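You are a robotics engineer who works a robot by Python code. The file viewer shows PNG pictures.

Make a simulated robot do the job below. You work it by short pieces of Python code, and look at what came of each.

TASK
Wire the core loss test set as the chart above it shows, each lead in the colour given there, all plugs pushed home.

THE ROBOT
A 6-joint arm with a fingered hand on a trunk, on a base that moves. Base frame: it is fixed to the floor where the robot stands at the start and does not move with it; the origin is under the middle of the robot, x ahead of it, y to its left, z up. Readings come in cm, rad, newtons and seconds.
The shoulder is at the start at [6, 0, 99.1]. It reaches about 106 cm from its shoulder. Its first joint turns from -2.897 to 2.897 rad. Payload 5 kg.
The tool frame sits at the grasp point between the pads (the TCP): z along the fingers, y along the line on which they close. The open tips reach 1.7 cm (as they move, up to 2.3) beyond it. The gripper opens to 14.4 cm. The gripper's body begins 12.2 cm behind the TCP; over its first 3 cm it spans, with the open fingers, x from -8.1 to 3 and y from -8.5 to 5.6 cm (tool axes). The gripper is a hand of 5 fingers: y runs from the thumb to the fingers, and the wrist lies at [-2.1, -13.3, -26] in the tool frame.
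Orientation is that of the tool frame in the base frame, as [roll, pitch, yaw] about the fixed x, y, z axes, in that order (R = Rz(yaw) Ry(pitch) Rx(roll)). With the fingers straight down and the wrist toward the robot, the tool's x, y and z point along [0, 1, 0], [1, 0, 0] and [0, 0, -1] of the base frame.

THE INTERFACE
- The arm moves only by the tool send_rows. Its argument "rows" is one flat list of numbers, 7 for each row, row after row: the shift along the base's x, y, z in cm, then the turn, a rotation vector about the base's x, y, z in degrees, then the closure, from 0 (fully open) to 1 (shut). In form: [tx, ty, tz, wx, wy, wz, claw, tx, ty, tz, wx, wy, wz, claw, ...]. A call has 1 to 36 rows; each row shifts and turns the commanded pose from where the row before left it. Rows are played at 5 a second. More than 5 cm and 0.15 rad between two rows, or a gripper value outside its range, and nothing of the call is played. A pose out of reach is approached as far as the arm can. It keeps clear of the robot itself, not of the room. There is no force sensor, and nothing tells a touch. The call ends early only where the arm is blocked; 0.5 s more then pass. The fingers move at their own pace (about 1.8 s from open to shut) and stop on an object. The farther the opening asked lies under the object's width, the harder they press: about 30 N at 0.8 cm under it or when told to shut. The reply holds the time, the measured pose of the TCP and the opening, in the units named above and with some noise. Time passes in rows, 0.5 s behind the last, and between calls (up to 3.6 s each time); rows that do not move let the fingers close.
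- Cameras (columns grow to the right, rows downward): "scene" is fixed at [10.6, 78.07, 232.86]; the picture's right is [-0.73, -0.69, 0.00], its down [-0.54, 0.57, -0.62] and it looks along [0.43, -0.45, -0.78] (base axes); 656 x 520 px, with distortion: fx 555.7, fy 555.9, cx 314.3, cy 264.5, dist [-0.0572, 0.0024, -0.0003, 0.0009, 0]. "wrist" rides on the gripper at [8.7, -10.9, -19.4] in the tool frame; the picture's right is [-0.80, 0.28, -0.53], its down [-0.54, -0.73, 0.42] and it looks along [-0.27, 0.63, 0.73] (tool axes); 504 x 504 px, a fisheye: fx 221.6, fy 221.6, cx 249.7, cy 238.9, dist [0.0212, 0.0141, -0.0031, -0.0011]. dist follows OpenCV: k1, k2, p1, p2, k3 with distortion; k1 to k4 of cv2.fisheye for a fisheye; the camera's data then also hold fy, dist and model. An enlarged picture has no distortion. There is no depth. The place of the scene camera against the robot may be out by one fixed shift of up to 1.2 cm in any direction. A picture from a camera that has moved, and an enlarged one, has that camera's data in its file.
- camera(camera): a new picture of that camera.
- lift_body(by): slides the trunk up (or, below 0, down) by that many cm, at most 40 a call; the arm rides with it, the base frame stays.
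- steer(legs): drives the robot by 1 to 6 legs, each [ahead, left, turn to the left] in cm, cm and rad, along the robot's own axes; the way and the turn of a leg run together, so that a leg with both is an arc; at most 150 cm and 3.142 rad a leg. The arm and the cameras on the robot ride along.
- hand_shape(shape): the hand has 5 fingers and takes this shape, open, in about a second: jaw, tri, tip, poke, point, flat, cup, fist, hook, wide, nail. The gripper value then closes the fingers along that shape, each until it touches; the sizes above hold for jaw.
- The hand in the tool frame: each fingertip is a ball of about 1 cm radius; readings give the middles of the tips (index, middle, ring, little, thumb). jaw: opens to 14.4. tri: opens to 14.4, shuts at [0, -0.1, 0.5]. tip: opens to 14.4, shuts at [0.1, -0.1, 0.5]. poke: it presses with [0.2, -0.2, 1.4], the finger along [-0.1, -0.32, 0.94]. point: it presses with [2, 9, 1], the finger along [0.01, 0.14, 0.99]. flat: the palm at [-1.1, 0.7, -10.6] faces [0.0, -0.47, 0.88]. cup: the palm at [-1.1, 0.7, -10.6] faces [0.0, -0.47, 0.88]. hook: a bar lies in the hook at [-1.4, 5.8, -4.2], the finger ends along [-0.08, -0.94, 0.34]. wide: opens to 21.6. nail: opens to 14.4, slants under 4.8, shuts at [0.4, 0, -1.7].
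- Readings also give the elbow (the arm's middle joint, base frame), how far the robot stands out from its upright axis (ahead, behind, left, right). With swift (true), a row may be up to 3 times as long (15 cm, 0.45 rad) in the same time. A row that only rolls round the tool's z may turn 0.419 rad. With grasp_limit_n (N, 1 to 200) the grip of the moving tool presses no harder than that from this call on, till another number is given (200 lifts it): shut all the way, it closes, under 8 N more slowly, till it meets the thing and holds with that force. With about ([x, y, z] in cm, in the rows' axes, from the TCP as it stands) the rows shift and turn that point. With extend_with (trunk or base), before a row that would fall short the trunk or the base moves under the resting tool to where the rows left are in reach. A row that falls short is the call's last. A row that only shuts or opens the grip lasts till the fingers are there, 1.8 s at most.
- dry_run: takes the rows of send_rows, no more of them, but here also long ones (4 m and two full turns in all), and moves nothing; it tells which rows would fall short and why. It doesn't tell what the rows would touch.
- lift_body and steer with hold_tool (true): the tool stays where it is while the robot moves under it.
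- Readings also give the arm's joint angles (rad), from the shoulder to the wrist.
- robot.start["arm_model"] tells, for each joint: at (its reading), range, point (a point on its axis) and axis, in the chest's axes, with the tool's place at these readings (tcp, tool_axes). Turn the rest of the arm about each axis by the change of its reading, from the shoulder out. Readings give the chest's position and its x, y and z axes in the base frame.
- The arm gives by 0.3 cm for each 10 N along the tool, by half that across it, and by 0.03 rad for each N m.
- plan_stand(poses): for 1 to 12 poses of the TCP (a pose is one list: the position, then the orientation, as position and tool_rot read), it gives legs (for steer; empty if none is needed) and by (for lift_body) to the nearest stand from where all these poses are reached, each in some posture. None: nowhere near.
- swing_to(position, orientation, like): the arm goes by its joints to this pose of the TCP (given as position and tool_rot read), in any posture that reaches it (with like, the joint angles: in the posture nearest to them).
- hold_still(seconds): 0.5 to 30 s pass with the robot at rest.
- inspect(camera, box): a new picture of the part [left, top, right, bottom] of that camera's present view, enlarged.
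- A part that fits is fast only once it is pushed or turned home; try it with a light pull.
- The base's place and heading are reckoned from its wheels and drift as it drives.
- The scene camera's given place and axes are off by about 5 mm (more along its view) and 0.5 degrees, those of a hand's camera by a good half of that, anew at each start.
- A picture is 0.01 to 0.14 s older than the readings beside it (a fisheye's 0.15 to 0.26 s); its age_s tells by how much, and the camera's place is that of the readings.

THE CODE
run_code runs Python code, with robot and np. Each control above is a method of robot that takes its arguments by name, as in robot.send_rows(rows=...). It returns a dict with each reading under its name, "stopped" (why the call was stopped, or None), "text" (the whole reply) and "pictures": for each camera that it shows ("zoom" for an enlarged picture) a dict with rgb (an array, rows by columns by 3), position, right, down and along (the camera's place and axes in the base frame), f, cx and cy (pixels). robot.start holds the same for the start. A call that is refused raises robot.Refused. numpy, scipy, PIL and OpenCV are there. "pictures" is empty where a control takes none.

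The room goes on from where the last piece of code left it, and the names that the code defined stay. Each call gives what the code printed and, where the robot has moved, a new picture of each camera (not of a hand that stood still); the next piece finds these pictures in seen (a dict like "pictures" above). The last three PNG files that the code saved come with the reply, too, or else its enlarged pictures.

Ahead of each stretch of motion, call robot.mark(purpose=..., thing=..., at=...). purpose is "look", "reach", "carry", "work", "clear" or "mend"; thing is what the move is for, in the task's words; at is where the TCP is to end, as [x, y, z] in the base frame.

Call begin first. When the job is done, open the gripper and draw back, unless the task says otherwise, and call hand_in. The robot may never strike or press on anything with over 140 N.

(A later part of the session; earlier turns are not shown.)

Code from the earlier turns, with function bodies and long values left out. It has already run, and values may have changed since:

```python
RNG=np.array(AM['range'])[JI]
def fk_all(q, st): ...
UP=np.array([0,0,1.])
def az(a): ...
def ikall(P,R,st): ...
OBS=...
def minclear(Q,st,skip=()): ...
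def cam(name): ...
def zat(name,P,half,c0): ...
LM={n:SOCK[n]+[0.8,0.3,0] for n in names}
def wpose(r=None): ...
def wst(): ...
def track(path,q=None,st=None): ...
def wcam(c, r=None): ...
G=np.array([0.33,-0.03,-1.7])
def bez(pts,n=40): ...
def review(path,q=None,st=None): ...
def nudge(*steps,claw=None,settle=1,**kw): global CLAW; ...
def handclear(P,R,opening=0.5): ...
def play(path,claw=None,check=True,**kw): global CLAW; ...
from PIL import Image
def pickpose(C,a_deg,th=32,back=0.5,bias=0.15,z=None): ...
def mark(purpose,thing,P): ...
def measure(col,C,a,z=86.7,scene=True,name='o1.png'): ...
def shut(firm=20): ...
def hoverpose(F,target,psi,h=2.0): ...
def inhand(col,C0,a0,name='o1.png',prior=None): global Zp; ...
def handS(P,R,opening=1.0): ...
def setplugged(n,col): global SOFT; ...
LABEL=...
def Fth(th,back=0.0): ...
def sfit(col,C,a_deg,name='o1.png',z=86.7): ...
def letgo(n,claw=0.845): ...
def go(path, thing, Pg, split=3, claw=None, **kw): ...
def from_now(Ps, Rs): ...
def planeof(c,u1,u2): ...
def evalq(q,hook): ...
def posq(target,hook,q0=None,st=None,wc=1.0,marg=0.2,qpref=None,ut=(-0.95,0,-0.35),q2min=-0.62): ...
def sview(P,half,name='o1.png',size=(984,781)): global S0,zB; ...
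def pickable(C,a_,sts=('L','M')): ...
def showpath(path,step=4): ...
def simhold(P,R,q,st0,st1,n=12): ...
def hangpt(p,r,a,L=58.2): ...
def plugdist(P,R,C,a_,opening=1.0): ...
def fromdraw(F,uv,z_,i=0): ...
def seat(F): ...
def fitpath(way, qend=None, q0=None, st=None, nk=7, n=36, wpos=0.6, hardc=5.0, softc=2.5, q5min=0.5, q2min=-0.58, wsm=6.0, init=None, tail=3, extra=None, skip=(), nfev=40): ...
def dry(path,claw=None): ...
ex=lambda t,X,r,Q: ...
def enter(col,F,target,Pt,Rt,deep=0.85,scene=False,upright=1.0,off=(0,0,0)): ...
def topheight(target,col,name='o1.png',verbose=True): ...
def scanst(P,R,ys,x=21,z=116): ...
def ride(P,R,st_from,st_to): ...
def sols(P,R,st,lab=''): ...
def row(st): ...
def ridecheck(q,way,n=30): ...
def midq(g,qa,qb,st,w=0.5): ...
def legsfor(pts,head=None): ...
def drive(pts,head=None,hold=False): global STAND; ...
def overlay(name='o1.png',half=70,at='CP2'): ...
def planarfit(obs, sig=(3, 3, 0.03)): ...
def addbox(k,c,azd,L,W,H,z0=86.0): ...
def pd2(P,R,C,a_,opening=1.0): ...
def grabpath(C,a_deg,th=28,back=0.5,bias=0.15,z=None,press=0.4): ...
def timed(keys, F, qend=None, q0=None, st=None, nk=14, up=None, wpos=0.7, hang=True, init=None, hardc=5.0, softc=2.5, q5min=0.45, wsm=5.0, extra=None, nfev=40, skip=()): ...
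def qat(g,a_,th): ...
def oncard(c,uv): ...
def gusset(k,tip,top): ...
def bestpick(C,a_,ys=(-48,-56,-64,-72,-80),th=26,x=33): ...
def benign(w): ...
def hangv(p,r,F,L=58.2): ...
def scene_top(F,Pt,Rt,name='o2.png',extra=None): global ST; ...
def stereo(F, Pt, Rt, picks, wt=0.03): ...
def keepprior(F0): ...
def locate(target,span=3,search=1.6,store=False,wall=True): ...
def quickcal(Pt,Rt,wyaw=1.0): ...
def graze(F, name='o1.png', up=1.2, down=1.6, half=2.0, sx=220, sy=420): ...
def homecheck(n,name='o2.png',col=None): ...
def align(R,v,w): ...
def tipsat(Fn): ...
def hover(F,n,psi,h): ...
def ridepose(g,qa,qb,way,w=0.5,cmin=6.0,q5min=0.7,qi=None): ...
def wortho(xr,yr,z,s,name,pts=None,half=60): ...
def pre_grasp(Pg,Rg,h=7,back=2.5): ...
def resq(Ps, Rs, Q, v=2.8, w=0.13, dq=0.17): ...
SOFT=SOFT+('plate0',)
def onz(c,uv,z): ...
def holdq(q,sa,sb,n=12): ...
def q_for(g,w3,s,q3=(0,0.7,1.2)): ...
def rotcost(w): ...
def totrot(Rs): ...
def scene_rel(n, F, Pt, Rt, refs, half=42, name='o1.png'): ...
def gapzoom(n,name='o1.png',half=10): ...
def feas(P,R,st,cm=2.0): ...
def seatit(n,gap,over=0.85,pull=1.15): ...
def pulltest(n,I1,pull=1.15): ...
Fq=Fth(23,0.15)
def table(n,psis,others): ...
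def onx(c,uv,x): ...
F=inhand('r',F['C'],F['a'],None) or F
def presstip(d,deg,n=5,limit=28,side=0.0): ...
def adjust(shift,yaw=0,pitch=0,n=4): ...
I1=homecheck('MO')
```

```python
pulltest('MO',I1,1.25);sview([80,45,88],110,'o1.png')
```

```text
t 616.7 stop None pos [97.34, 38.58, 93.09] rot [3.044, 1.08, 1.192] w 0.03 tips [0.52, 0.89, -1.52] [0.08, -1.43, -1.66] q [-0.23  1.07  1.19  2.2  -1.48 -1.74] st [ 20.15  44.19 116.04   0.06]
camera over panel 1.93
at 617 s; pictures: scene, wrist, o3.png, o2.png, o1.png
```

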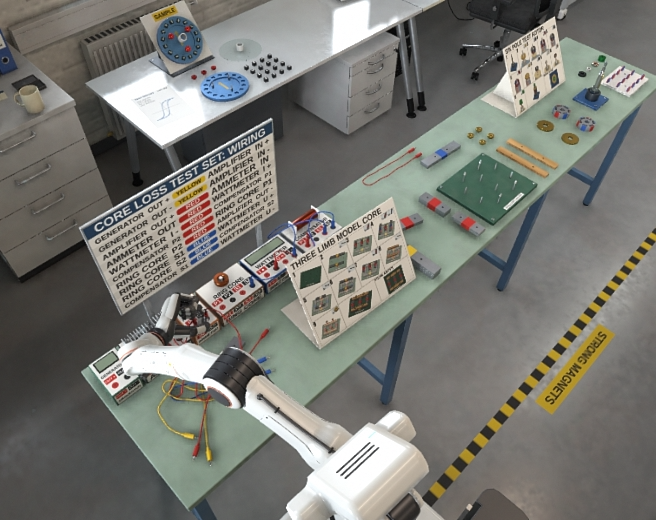

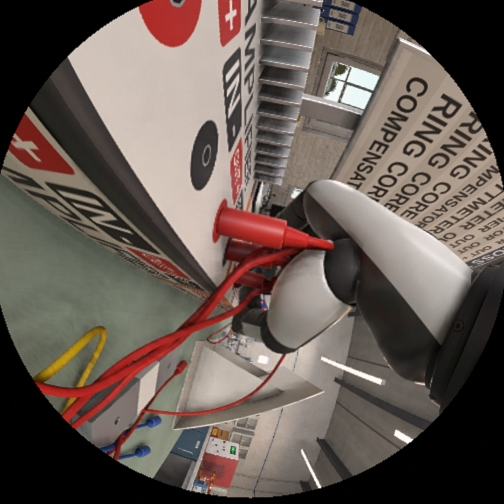

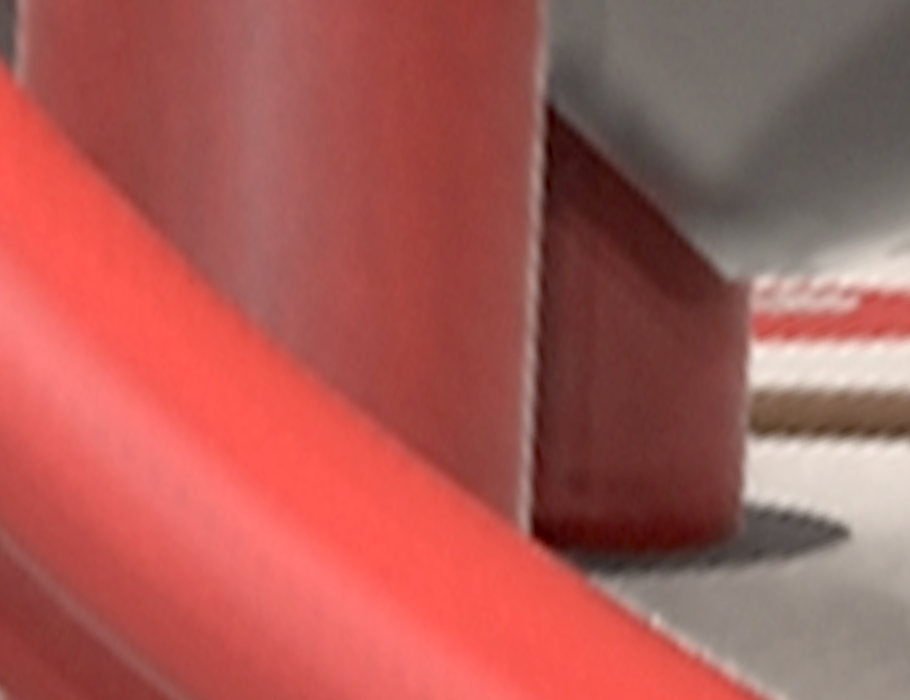

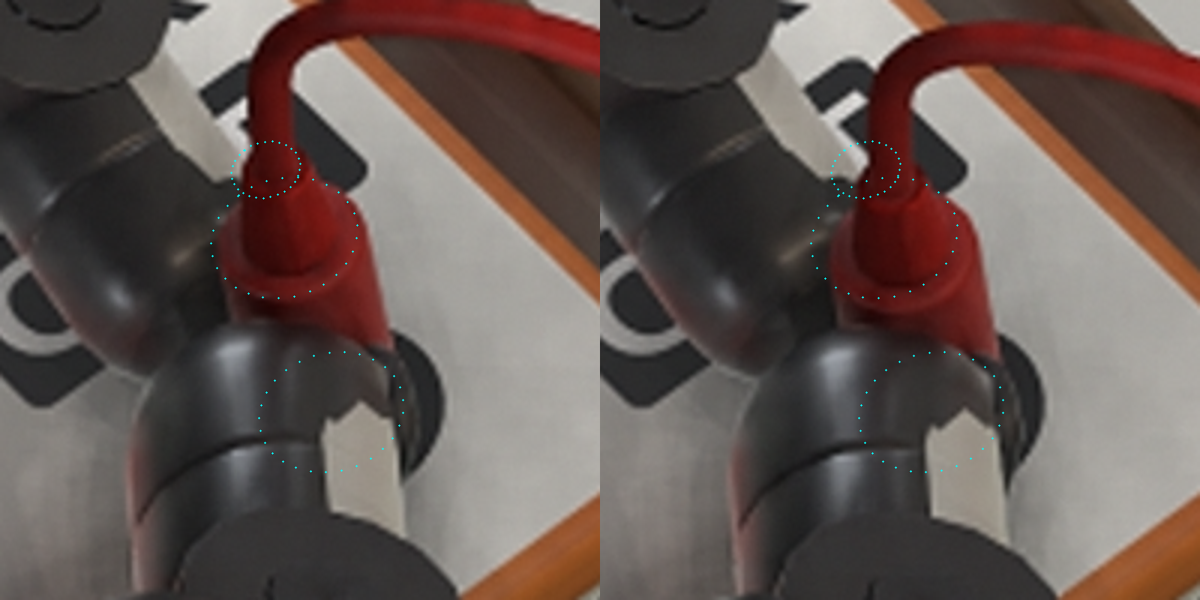

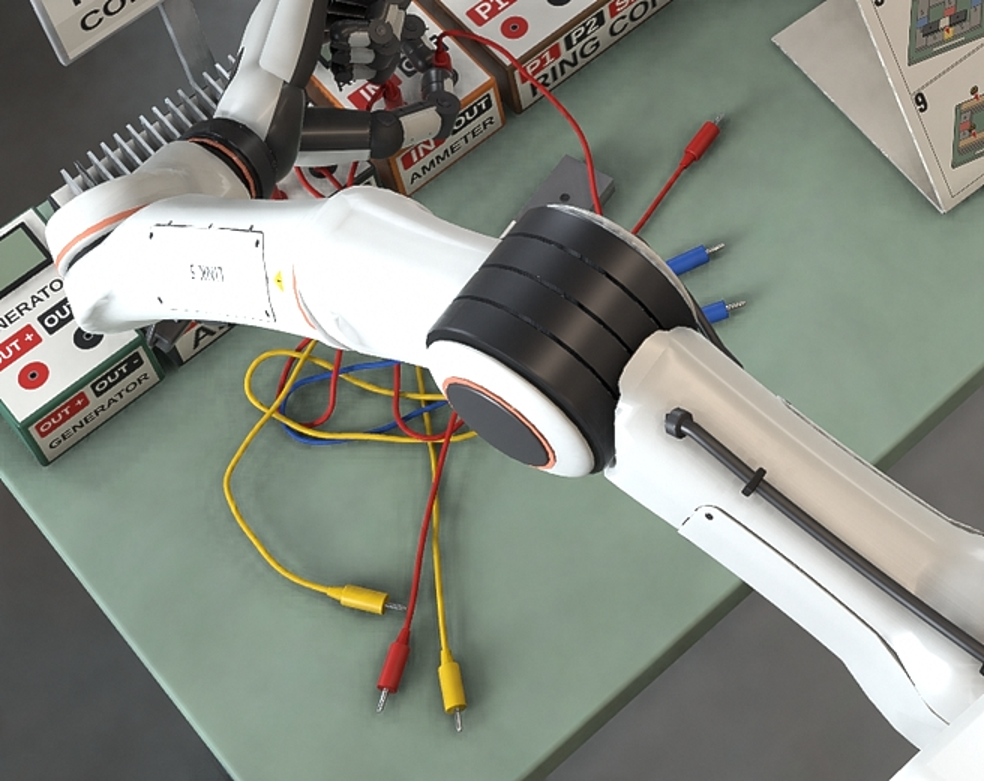

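```python
setplugged('MO','r');st=wst();print(np.round(st,2))
Fa=sfit('b',(78.7,30),-105,'o1.png',z=86.6);Fb=sfit('b',(74.8,32),-113,'o2.png',z=86.6)
for lab,C_,a_,O_,oa in (('b2a',Fa['C'],255,Fb['C'],247),('b2b',Fb['C'],247,Fa['C'],255),('b2b',Fb['C'],270,Fa['C'],255),('r2b',np.array([85,22.8,86.6]),283,Fa['C'],255)):
    P,R=pickpose(C_,a_,27,0.5,0.0,z=87.15);o,_=handclear(P,R,1.0);print(lab,a_,pd2(P,R,O_,oa,0.9),{k:round(float(v),1) for k,v in o.items() if v<4 and k not in('bench','top')});sols(P,R,st,'   ')
for n_,psi in (('U+',70),('RS1',115),('RP2',85),('I+',85)): sols(*hoverpose(Fq,n_,psi,-1.4),st,n_)
```

```text
[ 21.4   43.74 115.95  -0.01]
b [78.53 30.1  86.6 ] az -108.0 [54] [0.13]
b [74.62 31.98 86.6 ] az -115.3 [33] [0.18]
b2a 255 body -0.20(1) cone 0.52 pin 0.86 {'bar': -1.0}
    [([0.05, 1.07, 1.16, -2.69, -2.04, 1.12], ('chart', 9.7)), ([0.05, 1.07, 1.16, -0.92, 2.04, 2.89], ('chart', 9.8))]
b2b 247 body -0.80(7) cone -0.45 pin 1.50 {'bar': 2.3}
    [([0.06, 0.99, 1.3, -2.64, -1.97, 1.2], ('chart', 12.5))]
b2b 270 body 0.32(7) cone -0.16 pin 2.80 {'bar': 2.1}
    [([-0.04, 0.89, 1.51, -0.9, 1.76, 2.96], ('card', 16.1))]
r2b 283 body 1.12(21) cone 1.99 pin 1.47 {'boxes': 3.5, 'bar': 0.4, 'pMI': 4.0, 'pMO': 3.9}
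    [([0.06, 1.07, 1.16, -1.12, 1.82, 2.64], ('card', 9.3))]
U+ [([0.24, 1.09, 1.18, 1.74, -1.08, -1.96], ('chart', 4.6)), ([0.24, 1.09, 1.18, -1.98, 1.08, 0.6], ('chart', 4.6))]
RS1 [([0.18, 0.73, 1.9, 0.6, -0.89, -1.27], ('chart', 9.0))]
RP2 [([-0.06, 0.91, 1.54, 1.67, -1.15, -1.73], ('chart', 6.2)), ([-0.06, 0.91, 1.54, -2.1, 1.15, 0.79], ('chart', 6.2))]
I+ [([0.17, 0.91, 1.52, 1.41, -0.98, -1.73], ('chart', 6.2)), ([0.17, 0.91, 1.52, -2.26, 0.98, 0.89], ('chart', 6.2))]
at 617 s; pictures: o1.png, o2.png
```

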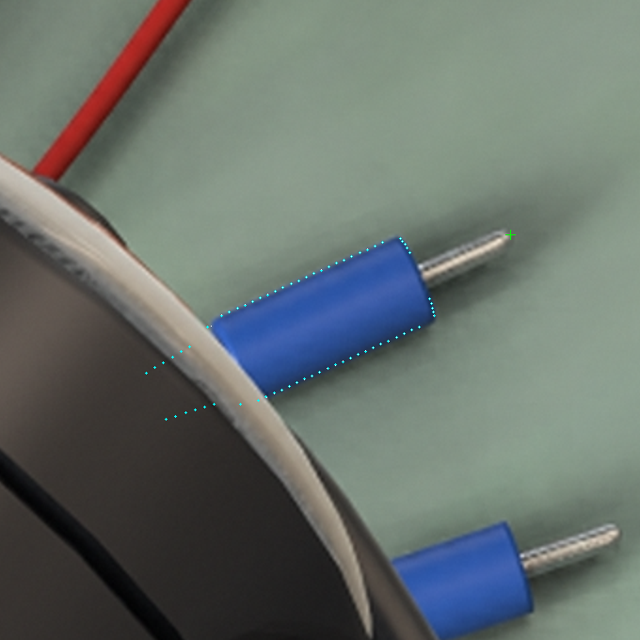

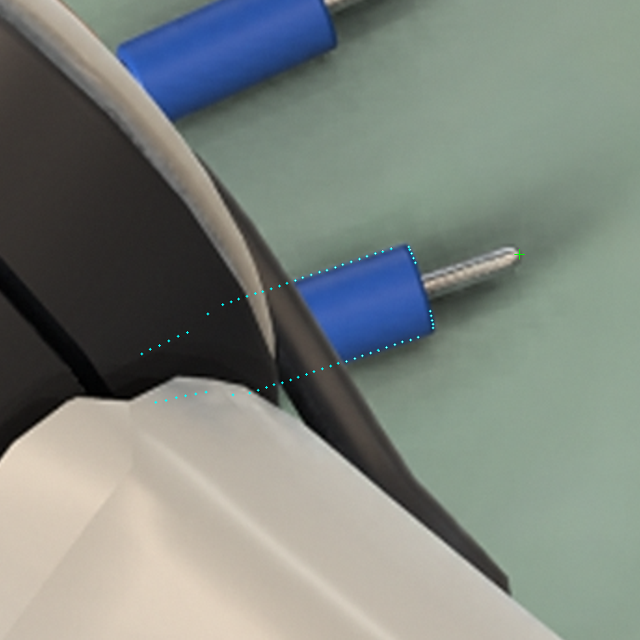

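```python
def famq(P,R,s):
    o=[q for q in ikall(P,R,s) if q[4]<0 and q[2]>0.4];return [(q[[3,4,5]].round(2).tolist(),round(float(min((q-RNG[:,0]).min(),(RNG[:,1]-q).min())),2),minclear(q[None],s,SOFT)[1]) for q in o]
Y2a=np.array([73.2,38.2,86.6]);Y2b=np.array([70.2,37,86.6])
for a_ in (262,266,270,275):
  for back in (0.3,0.6):
    P,R=pickpose(Fb['C'],a_,27,back,0.0,z=87.25);print(a_,back,'b2a:',pd2(P,R,Fa['C'],252,0.9),'y2a:',pd2(P,R,Y2a,238,0.9))
for y in (20,30,37,44,55,65):
    s=[21,y,116,0];print('y',y)
    for lab,C_,a_,th in (('b2b',Fb['C'],268,27),('b2b',Fb['C'],268,22),('r2b',np.array([85,22.8,86.6]),283,27),('r2b',np.array([85,22.8,86.6]),265,27),('r2b',np.array([85,22.8,86.6]),300,27)):
        print('    ',lab,a_,th,famq(*pickpose(C_,a_,th),s))
    print('     U+',famq(*hoverpose(Fq,'U+',70,-1.4),s),'RS1',famq(*hoverpose(Fq,'RS1',115,-1.4),s))
```

```text
262 0.3 b2a: body -0.31(7) cone -0.44 pin 2.23 y2a: body 0.05(23) cone 0.20 pin 0.97
262 0.6 b2a: body -0.06(7) cone -0.38 pin 2.52 y2a: body 0.21(23) cone 0.21 pin 1.04
266 0.3 b2a: body -0.08(7) cone -0.38 pin 2.42 y2a: body -0.02(23) cone 0.27 pin 1.03
266 0.6 b2a: body 0.19(7) cone -0.22 pin 2.70 y2a: body 0.12(23) cone 0.32 pin 1.13
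270 0.3 b2a: body 0.17(7) cone -0.22 pin 2.58 y2a: body 0.10(23) cone 0.43 pin 1.14
270 0.6 b2a: body 0.45(7) cone -0.01 pin 2.87 y2a: body 0.20(23) cone 0.51 pin 1.24
275 0.3 b2a: body 0.48(12) cone 0.06 pin 2.78 y2a: body 0.38(23) cone 0.79 pin 1.28
275 0.6 b2a: body 0.73(12) cone 0.30 pin 3.08 y2a: body 0.50(23) cone 0.85 pin 1.40
y 20
     b2b 268 27 [([-2.54, -2.04, 1.3], 0.32, 16.1)]
     b2b 268 22 [([-2.53, -1.98, 1.19], 0.33, 15.4)]
     r2b 283 27 [([-2.75, -2.12, 1.02], 0.11, 9.3)]
     r2b 265 27 [([-2.37, -2.46, 1.42], 0.4, 4.7)]
     r2b 300 27 []
     U+ [([2.07, -1.41, -1.81], 0.79, 4.6)] RS1 [([1.23, -1.04, -1.5], 0.72, 9.0)]
y 30
     b2b 268 27 [([-2.71, -1.91, 1.13], 0.15, 16.1)]
     b2b 268 22 [([-2.69, -1.87, 1.03], 0.17, 15.4)]
     r2b 283 27 []
     r2b 265 27 [([-2.58, -2.29, 1.19], 0.28, 4.7)]
     r2b 300 27 []
     U+ [([1.92, -1.27, -1.86], 0.94, 4.6)] RS1 [([0.97, -0.98, -1.4], 0.66, 9.0)]
y 37
     b2b 268 27 [([-2.82, -1.85, 1.03], 0.05, 16.1)]
     b2b 268 22 [([-2.79, -1.82, 0.93], 0.08, 15.4)]
     r2b 283 27 []
     r2b 265 27 [([-2.68, -2.24, 1.08], 0.18, 4.8)]
     r2b 300 27 []
     U+ [([1.82, -1.18, -1.91], 1.0, 4.6)] RS1 [([0.78, -0.93, -1.33], 0.65, 9.0)]
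y 44
     b2b 268 27 []
     b2b 268 22 []
     r2b 283 27 []
     r2b 265 27 [([-2.75, -2.22, 0.98], 0.11, 4.8)]
     r2b 300 27 []
     U+ [([1.75, -1.08, -1.98], 0.96, 4.6)] RS1 [([0.59, -0.88, -1.27], 0.68, 9.0)]
y 55
     b2b 268 27 []
     b2b 268 22 []
     r2b 283 27 []
     r2b 265 27 [([-2.8, -2.29, 0.85], 0.06, 4.8)]
     r2b 300 27 [([2.77, -1.46, 0.28], 0.09, 8.2)]
     U+ [([1.69, -0.92, -2.15], 0.84, 4.6)] RS1 [([0.29, -0.79, -1.16], 0.8, 9.0)]
y 65
     b2b 268 27 []
     b2b 268 22 []
     r2b 283 27 []
     r2b 265 27 []
     r2b 300 27 [([2.71, -1.42, 0.13], 0.16, 8.2)]
     U+ [([1.87, -0.78, -2.55], 0.39, 4.6)] RS1 [([-0.0, -0.69, -1.03], 0.97, 9.0)]
at 617 s; pictures: none, as the robot has not moved
```

```python
for a_ in (222,226,230,235):
  for back,bias in ((0.2,0.1),(0.5,0.1),(0.5,0.25)):
    P,R=pickpose(Fa['C'],a_,27,back,bias,z=87.25);o,_=handclear(P,R,0.9);print(a_,back,bias,'b2b:',pd2(P,R,Fb['C'],245,0.9),'| own',pd2(P,R,Fa['C'],252,0.9),'bar %.1f'%o['bar'],'y2a',pd2(P,R,Y2a,238,0.9)[:14])
print(famq(*pickpose(Fa['C'],228,27),st))
```

```text
222 0.2 0.1 b2b: body 0.32(1) cone 0.53 pin 2.21 | own body 0.34(0) cone 0.70 pin 1.11 bar -1.1 y2a body 3.47(3) c
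222 0.5 0.1 b2b: body 0.50(1) cone 0.59 pin 2.48 | own body 0.20(0) cone 0.53 pin 1.31 bar -1.1 y2a body 3.53(3) c
222 0.5 0.25 b2b: body 0.55(1) cone 0.68 pin 2.54 | own body 0.08(0) cone 0.41 pin 1.41 bar -1.1 y2a body 3.63(3) c
226 0.2 0.1 b2b: body 0.18(1) cone 0.45 pin 2.08 | own body 0.40(0) cone 0.79 pin 1.21 bar -0.8 y2a body 3.34(3) c
226 0.5 0.1 b2b: body 0.33(1) cone 0.51 pin 2.35 | own body 0.28(0) cone 0.62 pin 1.40 bar -1.0 y2a body 3.38(3) c
226 0.5 0.25 b2b: body 0.38(1) cone 0.59 pin 2.41 | own body 0.15(0) cone 0.50 pin 1.50 bar -1.1 y2a body 3.48(3) c
230 0.2 0.1 b2b: body 0.08(1) cone 0.40 pin 1.91 | own body 0.46(0) cone 0.88 pin 1.30 bar -0.4 y2a body 3.25(3) c
230 0.5 0.1 b2b: body 0.18(1) cone 0.43 pin 2.18 | own body 0.35(0) cone 0.71 pin 1.49 bar -0.6 y2a body 3.26(3) c
230 0.5 0.25 b2b: body 0.24(1) cone 0.51 pin 2.22 | own body 0.22(0) cone 0.59 pin 1.60 bar -0.7 y2a body 3.36(3) c
235 0.2 0.1 b2b: body 0.01(1) cone 0.35 pin 1.68 | own body 0.51(0) cone 0.99 pin 1.41 bar -0.2 y2a body 3.21(3) c
235 0.5 0.1 b2b: body 0.05(1) cone 0.36 pin 1.94 | own body 0.43(0) cone 0.82 pin 1.60 bar -0.2 y2a body 3.17(3) c
235 0.5 0.25 b2b: body 0.11(1) cone 0.43 pin 1.99 | own body 0.30(0) cone 0.71 pin 1.71 bar -0.2 y2a body 3.26(3) c
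[([-2.3, -2.28, 1.55], 0.56, 6.7)]
at 617 s; pictures: none, as the robot has not moved
```

```python
def whoclear(P,R,key,opening=0.9):
    S,r=handS(P,R,opening);o,E,L=OBS[key];l=(S-o)@E.T;d=np.linalg.norm(l-np.clip(l,0,L),axis=-1)-r;return [(int(i),round(float(d[i]),2)) for i in np.argsort(d)[:3]]
print(OBS['bar'][0],OBS['bar'][1].round(2),OBS['bar'][2])
for th in (18,21,24):
  for a_ in (226,230):
    P,R=pickpose(Fa['C'],a_,th,0.4,0.12,z=87.25);print(th,a_,'b2b:',pd2(P,R,Fb['C'],245,0.9),'| own',pd2(P,R,Fa['C'],252,0.9)[:13],whoclear(P,R,'bar'),famq(P,R,st))
```

```text
[81.2 45.5 86. ] [[ 0.23 -0.97  0.  ]
 [ 0.97  0.23  0.  ]
 [-0.    0.    1.  ]] [15.72  4.12  2.2 ]
18 226 b2b: body 0.24(1) cone 0.51 pin 2.21 | own body 0.29(0)  [(18, 0.11), (17, 0.98), (15, 1.02)] [([-2.33, -2.09, 1.34], 0.53, 5.5)]
18 230 b2b: body 0.14(1) cone 0.46 pin 2.02 | own body 0.36(0)  [(18, 0.28), (17, 0.98), (15, 1.17)] [([-2.36, -2.09, 1.29], 0.5, 6.2)]
21 226 b2b: body 0.26(1) cone 0.51 pin 2.23 | own body 0.29(0)  [(18, -0.28), (17, 0.6), (15, 0.73)] [([-2.32, -2.15, 1.41], 0.54, 6.4)]
21 230 b2b: body 0.14(1) cone 0.45 pin 2.05 | own body 0.36(0)  [(18, -0.08), (17, 0.6), (15, 0.9)] [([-2.36, -2.14, 1.36], 0.5, 7.2)]
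24 226 b2b: body 0.27(1) cone 0.51 pin 2.26 | own body 0.30(0)  [(18, -0.66), (17, 0.21), (15, 0.46)] [([-2.3, -2.21, 1.49], 0.56, 7.5)]
24 230 b2b: body 0.14(1) cone 0.44 pin 2.07 | own body 0.36(0)  [(18, -0.39), (17, 0.21), (15, 0.64)] [([-2.35, -2.2, 1.43], 0.51, 7.6)]
at 617 s; pictures: none, as the robot has not moved
```

```python
Cg=Fa['C'].copy();Pg,Rg=pickpose(Cg,227,22,0.4,0.12);Pp=pre_grasp(Pg,Rg,7,1.5);qe=[q for q in ikall(Pp,Rg,st) if q[4]<0][0];print(qe)
P,R=wpose();pre=(list(bez([P,P+[0,0,3.0]+0.3*az(70),P+[0,0,6.0]+1.5*az(70)],10)),[R]*10);Qp,ok=track(list(zip(*pre)));q1=Qp[-1];print(ok,q1,pre[0][-1]+pre[1][-1]@G)
Ps,Rs,Q=fitpath([[95,37,106],[88,37,108],[82,34,103]],qe,q0=q1,nk=10,q5min=0.55,wpos=0.3,hardc=5,softc=4,extra=rotcost(10))
Ps,Rs=pre[0]+Ps[1:],pre[1]+Rs[1:]
path=resq(*from_now(Ps,Rs),Q,v=3.2,w=0.135,dq=0.2);review(path);showpath(path,2);print(len(path),dry(path,0.845),totrot(Rs))
```

```text
[ 0.18  1.05  0.97 -2.18 -2.36  1.57]
True [-0.25  0.99  1.18  2.25 -1.52 -1.81] [99.1  36.09 99.5 ]
cost 55.7 pos err 0.5
ok True 38 / 38 qend [ 0.18  1.05  0.97 -2.18 -2.36  1.57] min|q5| 0.68 maxstep [0.04 0.1  0.17 0.18 0.13 0.15] lim 0.28 {'chart': 4.4, 'card': 5.8, 'boxes': 1.2, 'bench': 6.8, 'bar': 5.4, 'sink': 2.3, 'pAO+': -0.5, 'pAO-': -0.8, 'pMI': -0.7, 'pMO': -0.2}
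[99. 35. 94.] [ 69. -62.] [-0.23  1.06  1.2   2.2  -1.48 -1.74]
[99. 36. 99.] [ 69. -62.] [-0.25  0.99  1.18  2.25 -1.52 -1.81]
[ 99.  36. 101.] [ 82. -62.] [-0.25  0.8   1.5   1.94 -1.3  -1.7 ]
[ 97.  36. 103.] [ 95. -61.] [-0.22  0.62  1.78  1.58 -1.09 -1.56]
[ 96.  37. 105.] [107. -60.] [-0.16  0.48  1.98  1.22 -0.94 -1.41]
[ 95.  37. 106.] [116. -60.] [-0.09  0.37  2.11  0.86 -0.83 -1.24]
[ 94.  37. 107.] [125. -59.] [-0.01  0.29  2.2   0.49 -0.75 -1.05]
[ 92.  37. 107.] [132. -58.] [ 0.07  0.23  2.25  0.13 -0.7  -0.83]
[ 90.  37. 108.] [139. -57.] [ 0.15  0.18  2.28 -0.23 -0.68 -0.6 ]
[ 89.  37. 108.] [146. -55.] [ 0.23  0.15  2.29 -0.6  -0.7  -0.36]
[ 87.  37. 108.] [153. -52.] [ 0.31  0.14  2.26 -0.96 -0.75 -0.09]
[ 86.  36. 107.] [161. -47.] [ 0.38  0.17  2.18 -1.32 -0.85  0.19]
[ 84.  35. 105.] [171. -39.] [ 0.43  0.23  2.04 -1.66 -1.02  0.49]
[ 83.  34. 104.] [181. -29.] [ 0.43  0.34  1.87 -1.9  -1.22  0.74]
[ 82.  34. 102.] [191. -18.] [ 0.4   0.46  1.68 -2.06 -1.43  0.95]
[ 81.  33. 100.] [201.  -7.] [ 0.35  0.6   1.49 -2.15 -1.66  1.13]
[80. 32. 98.] [210.   4.] [ 0.29  0.76  1.3  -2.2  -1.9   1.29]
[80. 32. 96.] [220.  14.] [ 0.23  0.92  1.11 -2.2  -2.16  1.45]
[80. 31. 95.] [226.  21.] [ 0.18  1.03  0.98 -2.19 -2.34  1.56]
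38 True 3.3625501639693294
at 617 s; pictures: scene, wrist
```

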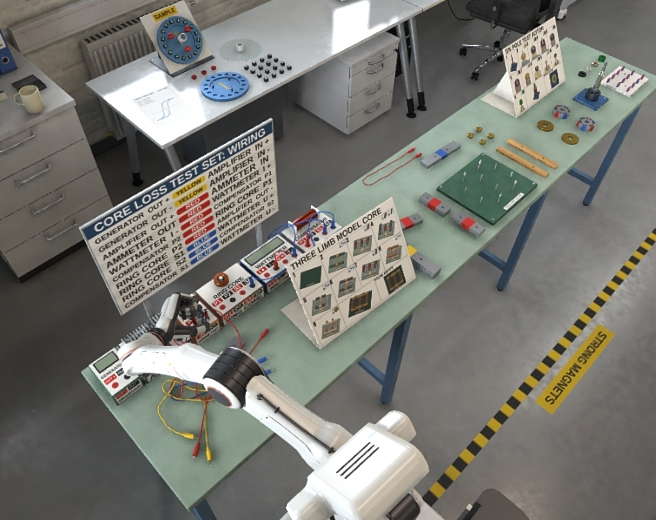

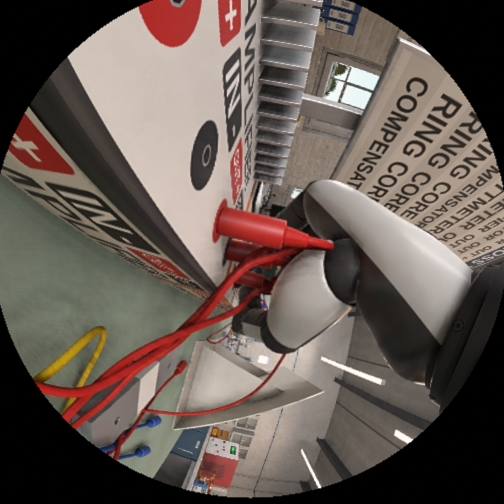

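```python
letgo('MO')
path=resq(*from_now(Ps,Rs),Q,v=3.2,w=0.135,dq=0.2)
go(path,'blue lead for '+LABEL['U+'],Pg,claw=0.845)
Fm=measure('b',Cg,az(252),86.5,scene=False);Fo=measure('b',Fb['C'],az(245),86.5,scene=False,name='o2.png')
wortho((70,92),(22,44),86.4,40,'o3.png',pts=[(78,30),(84,34)],half=70)
```

```text
t 618.1 stop None pos [97.18, 38.52, 93.51] rot [3.04, 1.081, 1.185] w 2.54 tips [0.4, 2.28, -1.6] [0.36, -2.35, -1.82] q [-0.23  1.06  1.19  2.2  -1.48 -1.74] st [ 19.89  44.11 116.21   0.06]
t 627.4 stop None pos [79.06, 35.49, 92.91] rot [-3.139, -0.387, -2.26] w 2.27 tips [0.39, 2.2, -1.54] [0.36, -2.23, -1.72] q [ 0.17  1.06  0.96 -2.18 -2.37  1.58] st [ 19.86  44.11 116.12   0.06]
  err [-0.08  0.04  0.05] [-4.  0. -3.] rows 39
b C [78.17 30.19 86.5 ] a [-0.31 -0.95 -0.  ] az -107.9 [52] [0.72]
b C [74.24 32.05 86.5 ] a [-0.43 -0.91 -0.  ] az -115.2 [68] [0.54]
at 627 s; pictures: scene, wrist, o1.png, o2.png, o3.png
```

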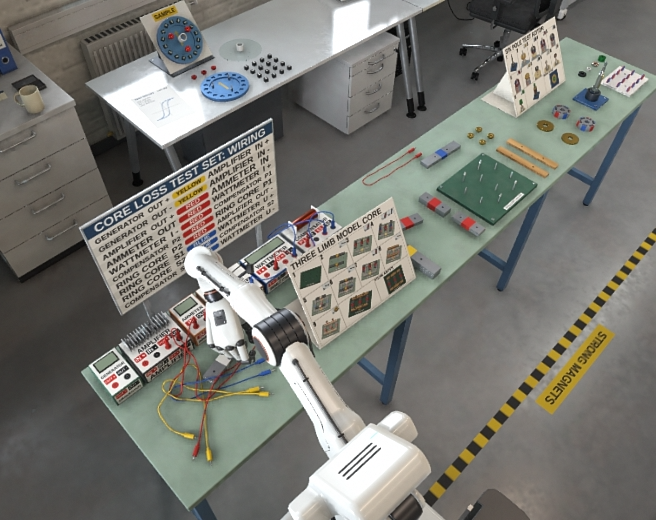

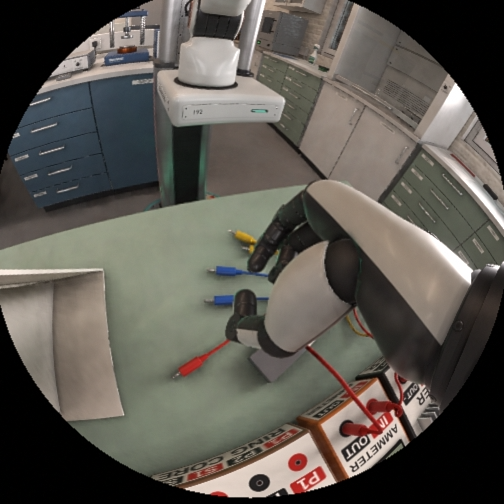

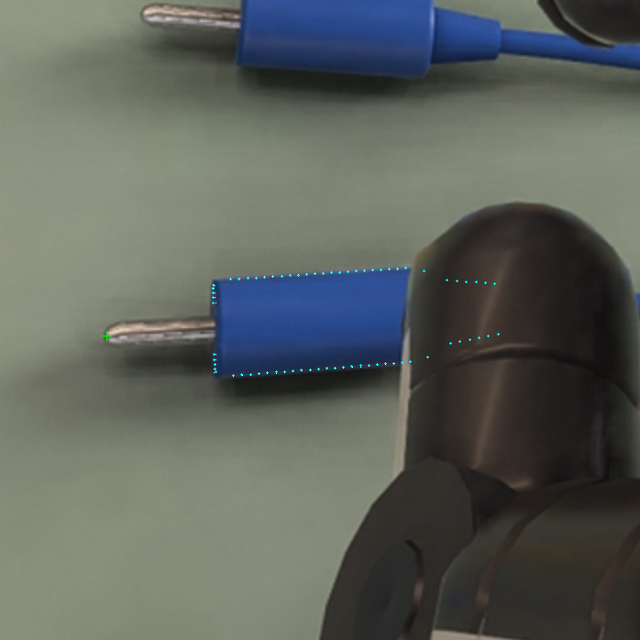

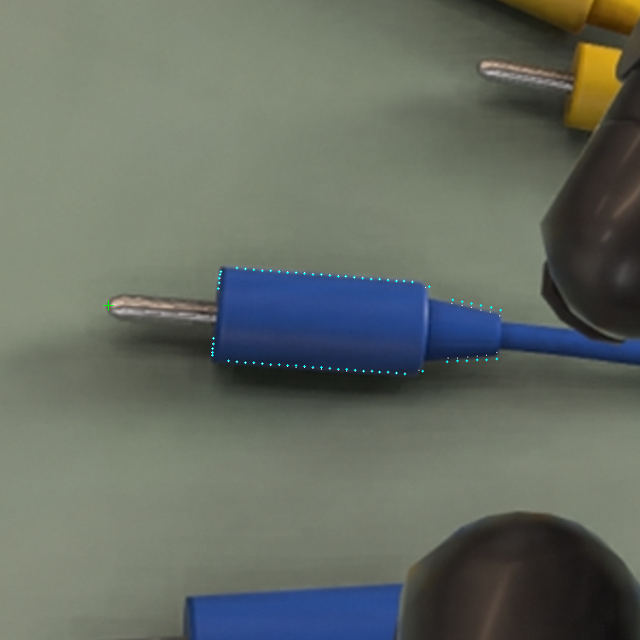

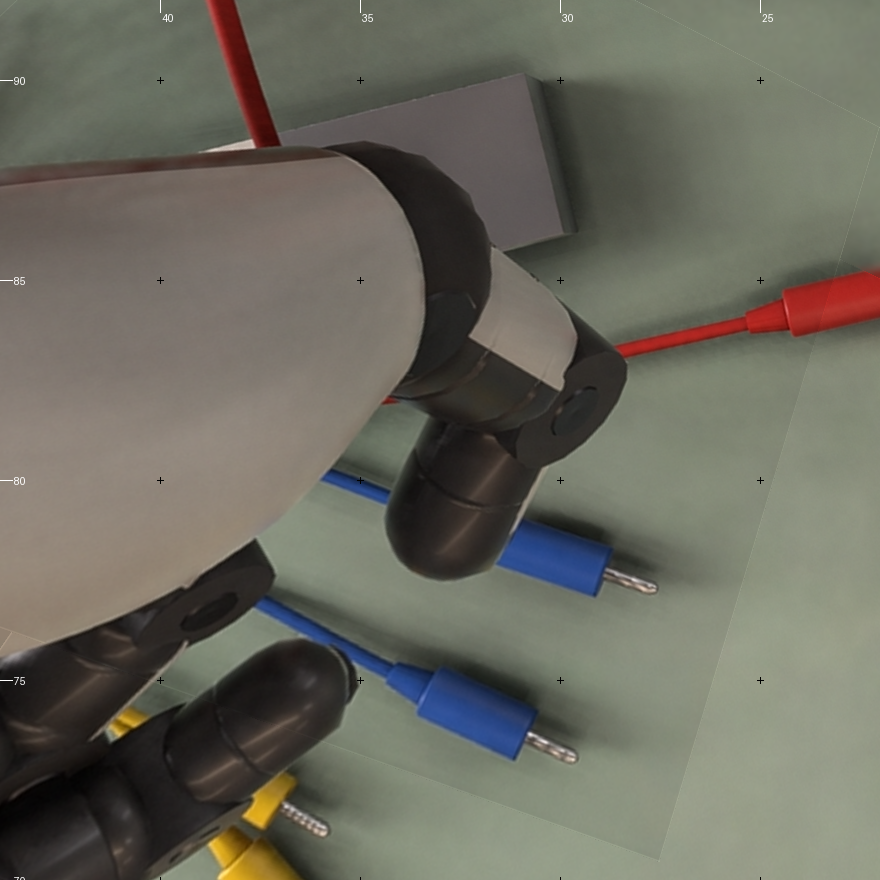

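```python
Cg=np.array([78.25,30.18,86.55]);path=grabpath(Cg,227,22,0.35,0.1,press=0.55);review(path);assert dry(path,0.845)
play(path+[path[-1]],0.845);Fm['C']=Cg;tipsat(Fm)
Image.fromarray(zat('wrist',Cg+[-1,0,0],42,wcam(cam('wrist')))['rgb']).resize((800,800),Image.BICUBIC).save('o1.png')
```

```text
ok True 7 / 7 qend [ 0.19  1.14  1.   -2.33 -2.16  1.42] min|q5| 2.16 maxstep [0.01 0.02 0.02 0.03 0.05 0.04] lim 0.51 {'chart': 7.2, 'card': 6.6, 'boxes': 6.9, 'bench': -0.2, 'bar': -0.4, 'pMI': 6.2, 'top': 1.9, 'pMO': 4.3}
t 629.5 stop None pos [77.83, 34.42, 85.54] rot [3.129, -0.381, -2.25] w 2.22 tips [0.38, 2.23, -1.57] [0.36, -2.23, -1.72] q [ 0.19  1.14  1.   -2.31 -2.18  1.42] st [ 19.83  44.12 116.12   0.06]
  err [-0.03  0.1   0.23] [10.  7.  1.] rows 8
[76.85 31.91 87.07] along -1.21 side 1.86 up 0.52
[80.17 28.92 87.15] along 0.61 side -2.21 up 0.60
at 630 s; pictures: scene, wrist, o1.png
```

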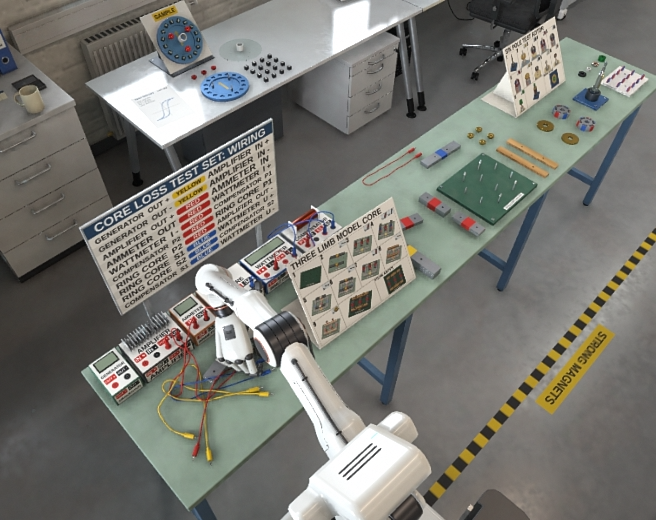

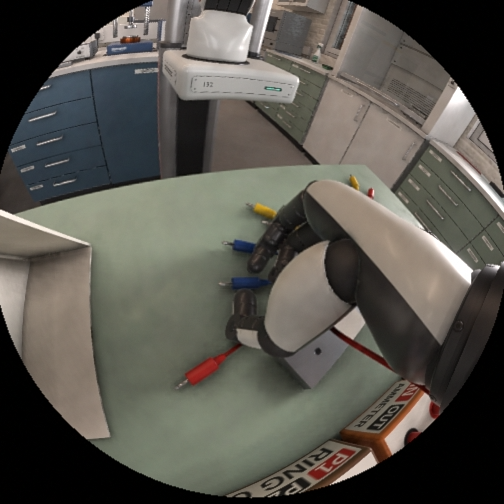

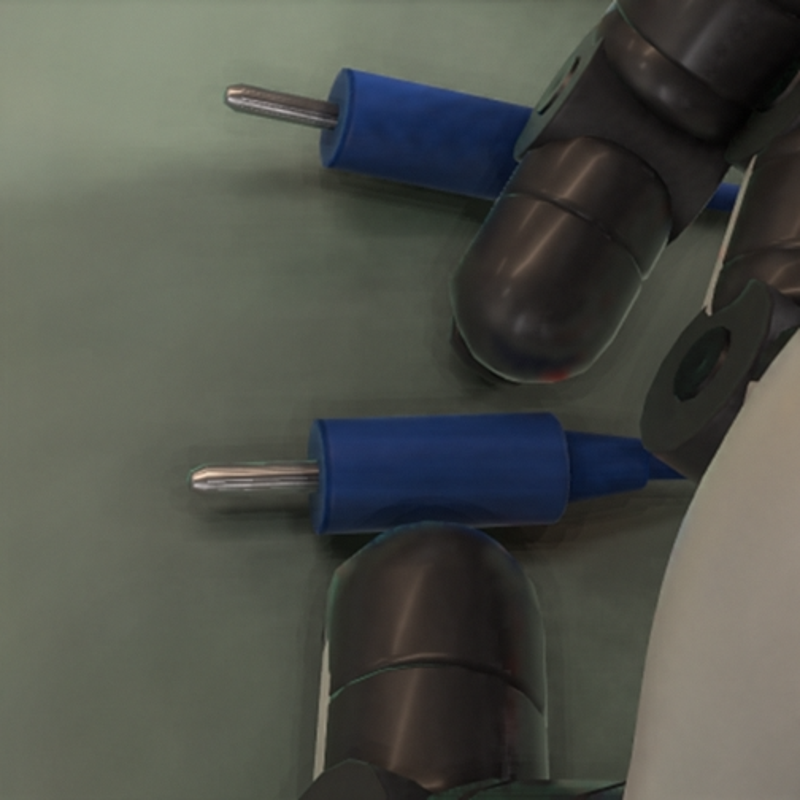

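```python
shut(15)
mark('carry','blue lead to '+LABEL['U+'],LM['U+']+[0,0,3])
nudge(*[[0,0,.8]]*4,claw=1.0)
F=inhand('b',Fth(23,.1)['C'],Fth(23,.1)['a']);seat(F)
```

```text
t 630.7 stop None pos [78.0, 34.37, 85.38] rot [3.141, -0.38, -2.251] w 0.83 tips [0.48, 1.15, -1.68] [0.43, -1.61, -1.8] q [ 0.19  1.13  1.01 -2.33 -2.15  1.41] st [ 19.83  44.1  116.11   0.06]
t 631.7 stop None pos [78.02, 34.39, 85.39] rot [3.141, -0.38, -2.251] w 0.56 tips [0.49, 1.1, -1.71] [0.42, -1.45, -1.76] q [ 0.19  1.13  1.01 -2.33 -2.15  1.41] st [ 19.84  44.11 116.12   0.06]
t 633.3 stop None pos [78.13, 34.29, 88.39] rot [3.139, -0.38, -2.251] w 0.41 tips [0.48, 1.13, -1.57] [0.36, -1.48, -1.8] q [ 0.19  1.08  1.02 -2.29 -2.22  1.45] st [ 19.85  44.1  116.12   0.06]
C [ 0.58 -0.15 -0.91] a [ 0.95 -0.1   0.3 ] theta 17.8 tip [ 3.18 -0.43 -0.07] rms 0.12 {'side': 26, 'rel': 12, 'pin': 7, 'tip': 1, 'front': 18, 'frontp': 11, 'rear': 1, 'rearin': 12} [5.61 0.56 2.32 0.1 ]
tips along/perp (index, thumb) [-0.43, 0.6, -0.35, 0.78]
at 634 s; pictures: scene, wrist, o1.png
```

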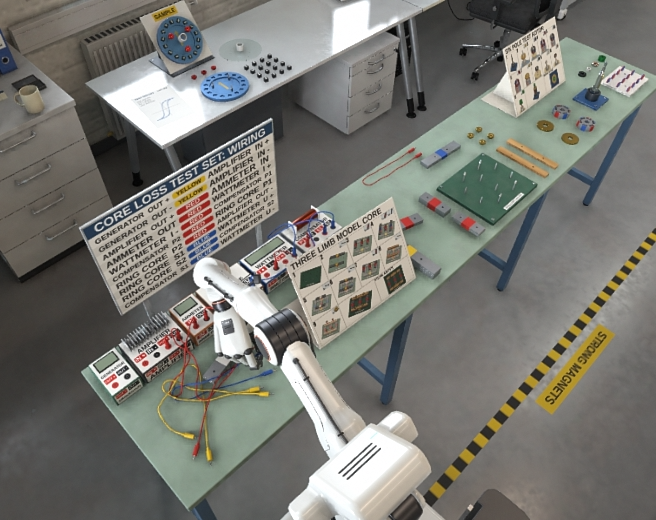

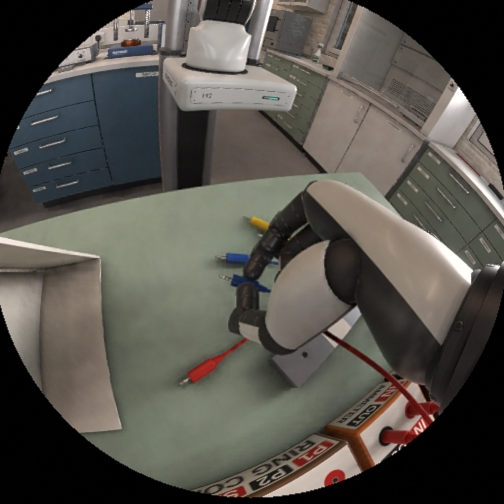

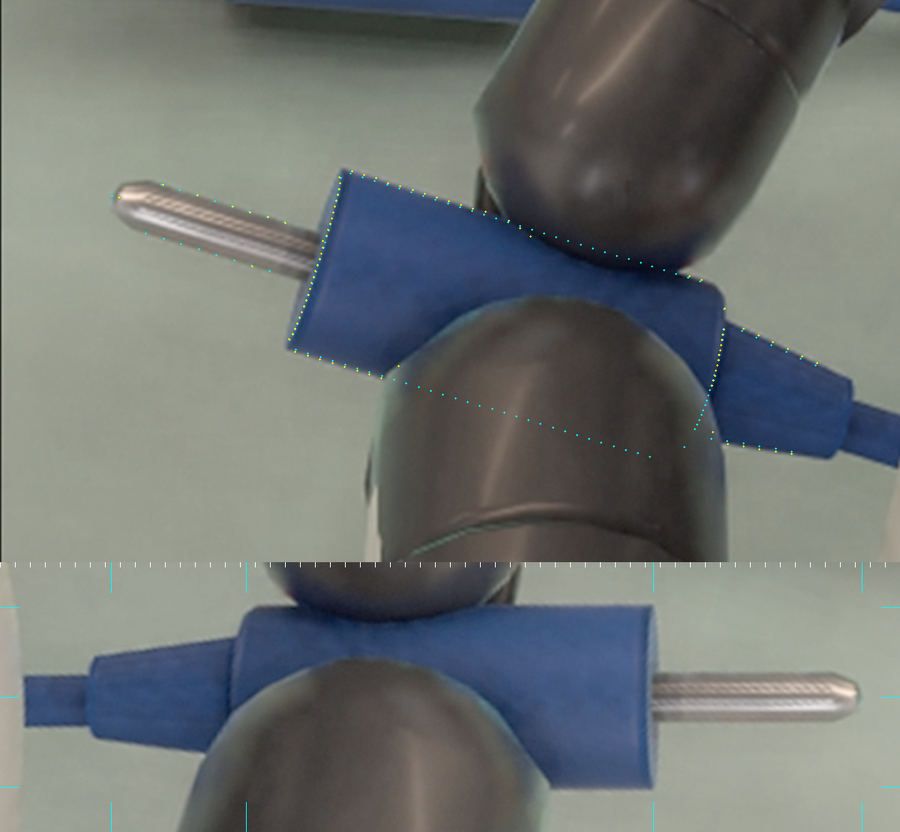

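```python
A=timed([(8,(76.5,32,101)),(17,(74,39,118)),(26,(73,44,131))],F,None,nk=9,hang=False,up=([0,6,16,26],[0,0.5,2,3]),q5min=0.6)
path=list(zip(*from_now(A[0],A[1])))[1:];review(path);print(dry(path,1.0))
A2=timed([(14,(73,46,156))],F,None,q0=A[2][-1],nk=6,hang=False,up=([0,14],[3,4]),q5min=0.6)
```

```text
cost 25.8 err 0.5 step 2.2 turn 0.109
0 g [79. 30. 90.] V [79. 30. 90.] pin [-0.6 -0.8  0.1] [ 0.19  1.08  1.02 -2.29 -2.22  1.45]
4 g [78. 31. 94.] V [78. 31. 94.] pin [-0.5 -0.8  0.3] [ 0.11  1.04  1.05 -2.38 -2.29  1.63]
8 g [ 76.  32. 101.] V [ 76.  32. 101.] pin [-0.4 -0.7  0.6] [-0.04  0.94  1.16 -2.53 -2.45  1.95]
12 g [ 75.  35. 108.] V [ 75.  35. 108.] pin [-0.3 -0.5  0.8] [-0.19  0.85  1.32 -2.66 -2.61  2.26]
16 g [ 74.  38. 116.] V [ 74.  38. 116.] pin [-0.3 -0.4  0.9] [-0.32  0.71  1.45 -2.72 -2.71  2.47]
20 g [ 73.  41. 124.] V [ 73.  41. 124.] pin [-0.5 -0.4  0.8] [-0.41  0.53  1.49 -2.74 -2.74  2.56]
24 g [ 73.  44. 130.] V [ 73.  44. 130.] pin [-0.6 -0.4  0.7] [-0.47  0.42  1.46 -2.75 -2.75  2.59]
26 g [ 73.  44. 131.] V [ 73.  44. 131.] pin [-0.6 -0.4  0.7] [-0.48  0.4   1.45 -2.76 -2.76  2.6 ]
ok True 26 / 26 qend [-0.48  0.4   1.45 -2.76 -2.76  2.6 ] min|q5| 2.24 maxstep [0.04 0.04 0.04 0.04 0.04 0.08] lim 0.11 {'chart': 7.8, 'card': 6.8, 'bench': 3.2, 'bar': 2.5, 'pMI': 7.3, 'top': 5.3, 'pMO': 6.1}
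True
cost 136.4 err 3.9 step 2.6 turn 0.049
0 g [ 73.  44. 131.] V [ 73.  44. 131.] pin [-0.6 -0.4  0.7] [-0.48  0.4   1.45 -2.76 -2.76  2.6 ]
4 g [ 73.  44. 135.] V [ 73.  44. 135.] pin [-0.5 -0.5  0.7] [-0.51  0.33  1.44 -2.79 -2.79  2.52]
8 g [ 72.  45. 145.] V [ 72.  45. 145.] pin [-0.6 -0.6  0.6] [-0.57  0.21  1.33 -2.84 -2.84  2.46]
12 g [ 70.  46. 152.] V [ 70.  46. 152.] pin [-0.6 -0.6  0.5] [-0.62  0.15  1.23 -2.88 -2.88  2.46]
14 g [ 70.  46. 153.] V [ 70.  46. 153.] pin [-0.6 -0.6  0.5] [-0.63  0.14  1.21 -2.89 -2.89  2.47]
at 634 s; pictures: scene, wrist
```

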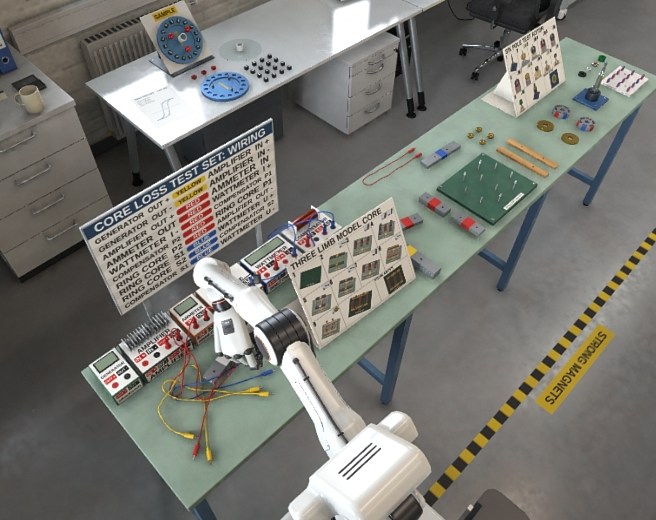

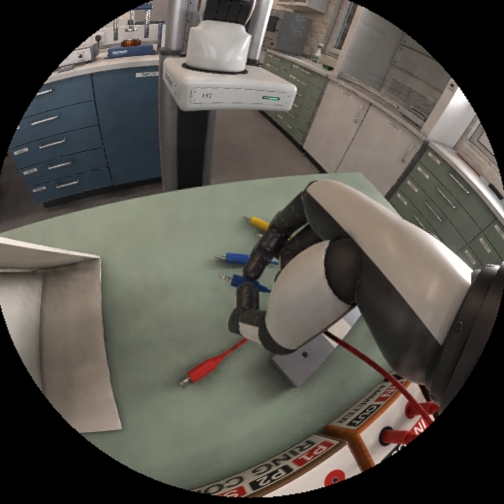

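```python
st=wst()
for w3 in ([-1.5,-1.5,2.7],[-1.2,-1.3,2.7],[-1.0,-1.1,2.75],[-1.8,-1.9,2.6]):
    q,e=q_for(np.array([73,44,131.]),np.array(w3),st);p,r,*_=fk_all(q,st);print(q.round(2),'e %.1f'%e,(r@F['a']).round(2))
qe,e=q_for(np.array([73,44,131.]),np.array([-1.45,-1.5,2.7]),st)
A=timed([(9,(76.5,32,101)),(19,(74,39,118)),(28,None)],F,qe,nk=9,hang=False,up=([0,6,16,28],[0,0.3,1.0,1.0]),q5min=0.6,extra=lambda t,X,p,r,Q:8*np.diff(r,axis=0))
path=list(zip(*from_now(A[0],A[1])))[1:];review(path);print(dry(path,1.0))
A2=timed([(14,(73,46,156))],F,None,q0=A[2][-1],nk=6,hang=False,up=([0,14],[2,4]),q5min=0.6)
```

```text
[ 0.56 -0.17  2.05 -1.5  -1.5   2.7 ] e 0.0 [-0.28  0.85  0.45]
[ 0.6  -0.33  2.37 -1.2  -1.3   2.7 ] e 0.0 [-0.02  0.68  0.73]
[ 0.54 -0.45  2.56 -1.   -1.1   2.75] e 0.0 [0.14 0.44 0.89]
[ 0.35  0.07  1.54 -1.8  -1.9   2.6 ] e 0.0 [-0.83  0.56  0.  ]
cost 29.3 err 0.1 step 2.2 turn 0.107
0 g [79. 30. 90.] V [79. 30. 90.] pin [-0.6 -0.8  0.1] [ 0.19  1.08  1.02 -2.29 -2.22  1.45]
4 g [78. 31. 93.] V [78. 31. 93.] pin [-0.8 -0.6  0.1] [ 0.25  1.01  1.07 -2.18 -2.19  1.64]
8 g [77. 32. 99.] V [77. 32. 99.] pin [-1.  -0.2  0.1] [ 0.34  0.87  1.17 -2.01 -2.17  1.93]
12 g [ 76.  34. 106.] V [ 76.  34. 106.] pin [-1.   0.2  0.2] [ 0.43  0.71  1.32 -1.83 -2.12  2.19]
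16 g [ 75.  37. 113.] V [ 75.  37. 113.] pin [-0.8  0.5  0.3] [ 0.51  0.52  1.53 -1.67 -2.01  2.4 ]
20 g [ 74.  40. 120.] V [ 74.  40. 120.] pin [-0.6  0.7  0.4] [ 0.56  0.27  1.77 -1.55 -1.85  2.55]
24 g [ 73.  43. 127.] V [ 73.  43. 127.] pin [-0.4  0.8  0.5] [ 0.58 -0.01  1.97 -1.48 -1.65  2.66]
28 g [ 73.  44. 131.] V [ 73.  44. 131.] pin [-0.3  0.8  0.5] [ 0.58 -0.18  2.09 -1.45 -1.5   2.7 ]
28 g [ 73.  44. 131.] V [ 73.  44. 131.] pin [-0.3  0.8  0.5] [ 0.58 -0.18  2.09 -1.45 -1.5   2.7 ]
ok True 28 / 28 qend [ 0.58 -0.18  2.09 -1.45 -1.5   2.7 ] min|q5| 1.50 maxstep [0.02 0.07 0.06 0.05 0.05 0.07] lim 0.30 {'card': 4.6, 'bench': 3.2, 'bar': 2.5, 'pMI': 7.9, 'top': 5.2, 'pMO': 6.3}
True
cost 21.2 err 0.4 step 2.9 turn 0.132
0 g [ 73.  44. 131.] V [ 73.  44. 131.] pin [-0.3  0.8  0.5] [ 0.58 -0.18  2.09 -1.45 -1.5   2.7 ]
4 g [ 73.  45. 136.] V [ 73.  45. 136.] pin [-0.1  0.6  0.8] [ 0.6  -0.31  2.29 -1.13 -1.42  2.82]
8 g [ 73.  45. 146.] V [ 73.  45. 146.] pin [-0.1  0.3  1. ] [ 0.48 -0.49  2.42 -0.73 -1.22  2.86]
12 g [ 73.  46. 154.] V [ 73.  46. 154.] pin [-0.2  0.   1. ] [ 0.33 -0.56  2.39 -0.5  -1.05  2.86]
14 g [ 73.  46. 156.] V [ 73.  46. 156.] pin [-0.2 -0.   1. ] [ 0.3  -0.56  2.37 -0.46 -1.02  2.85]
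at 634 s; pictures: scene, wrist
```

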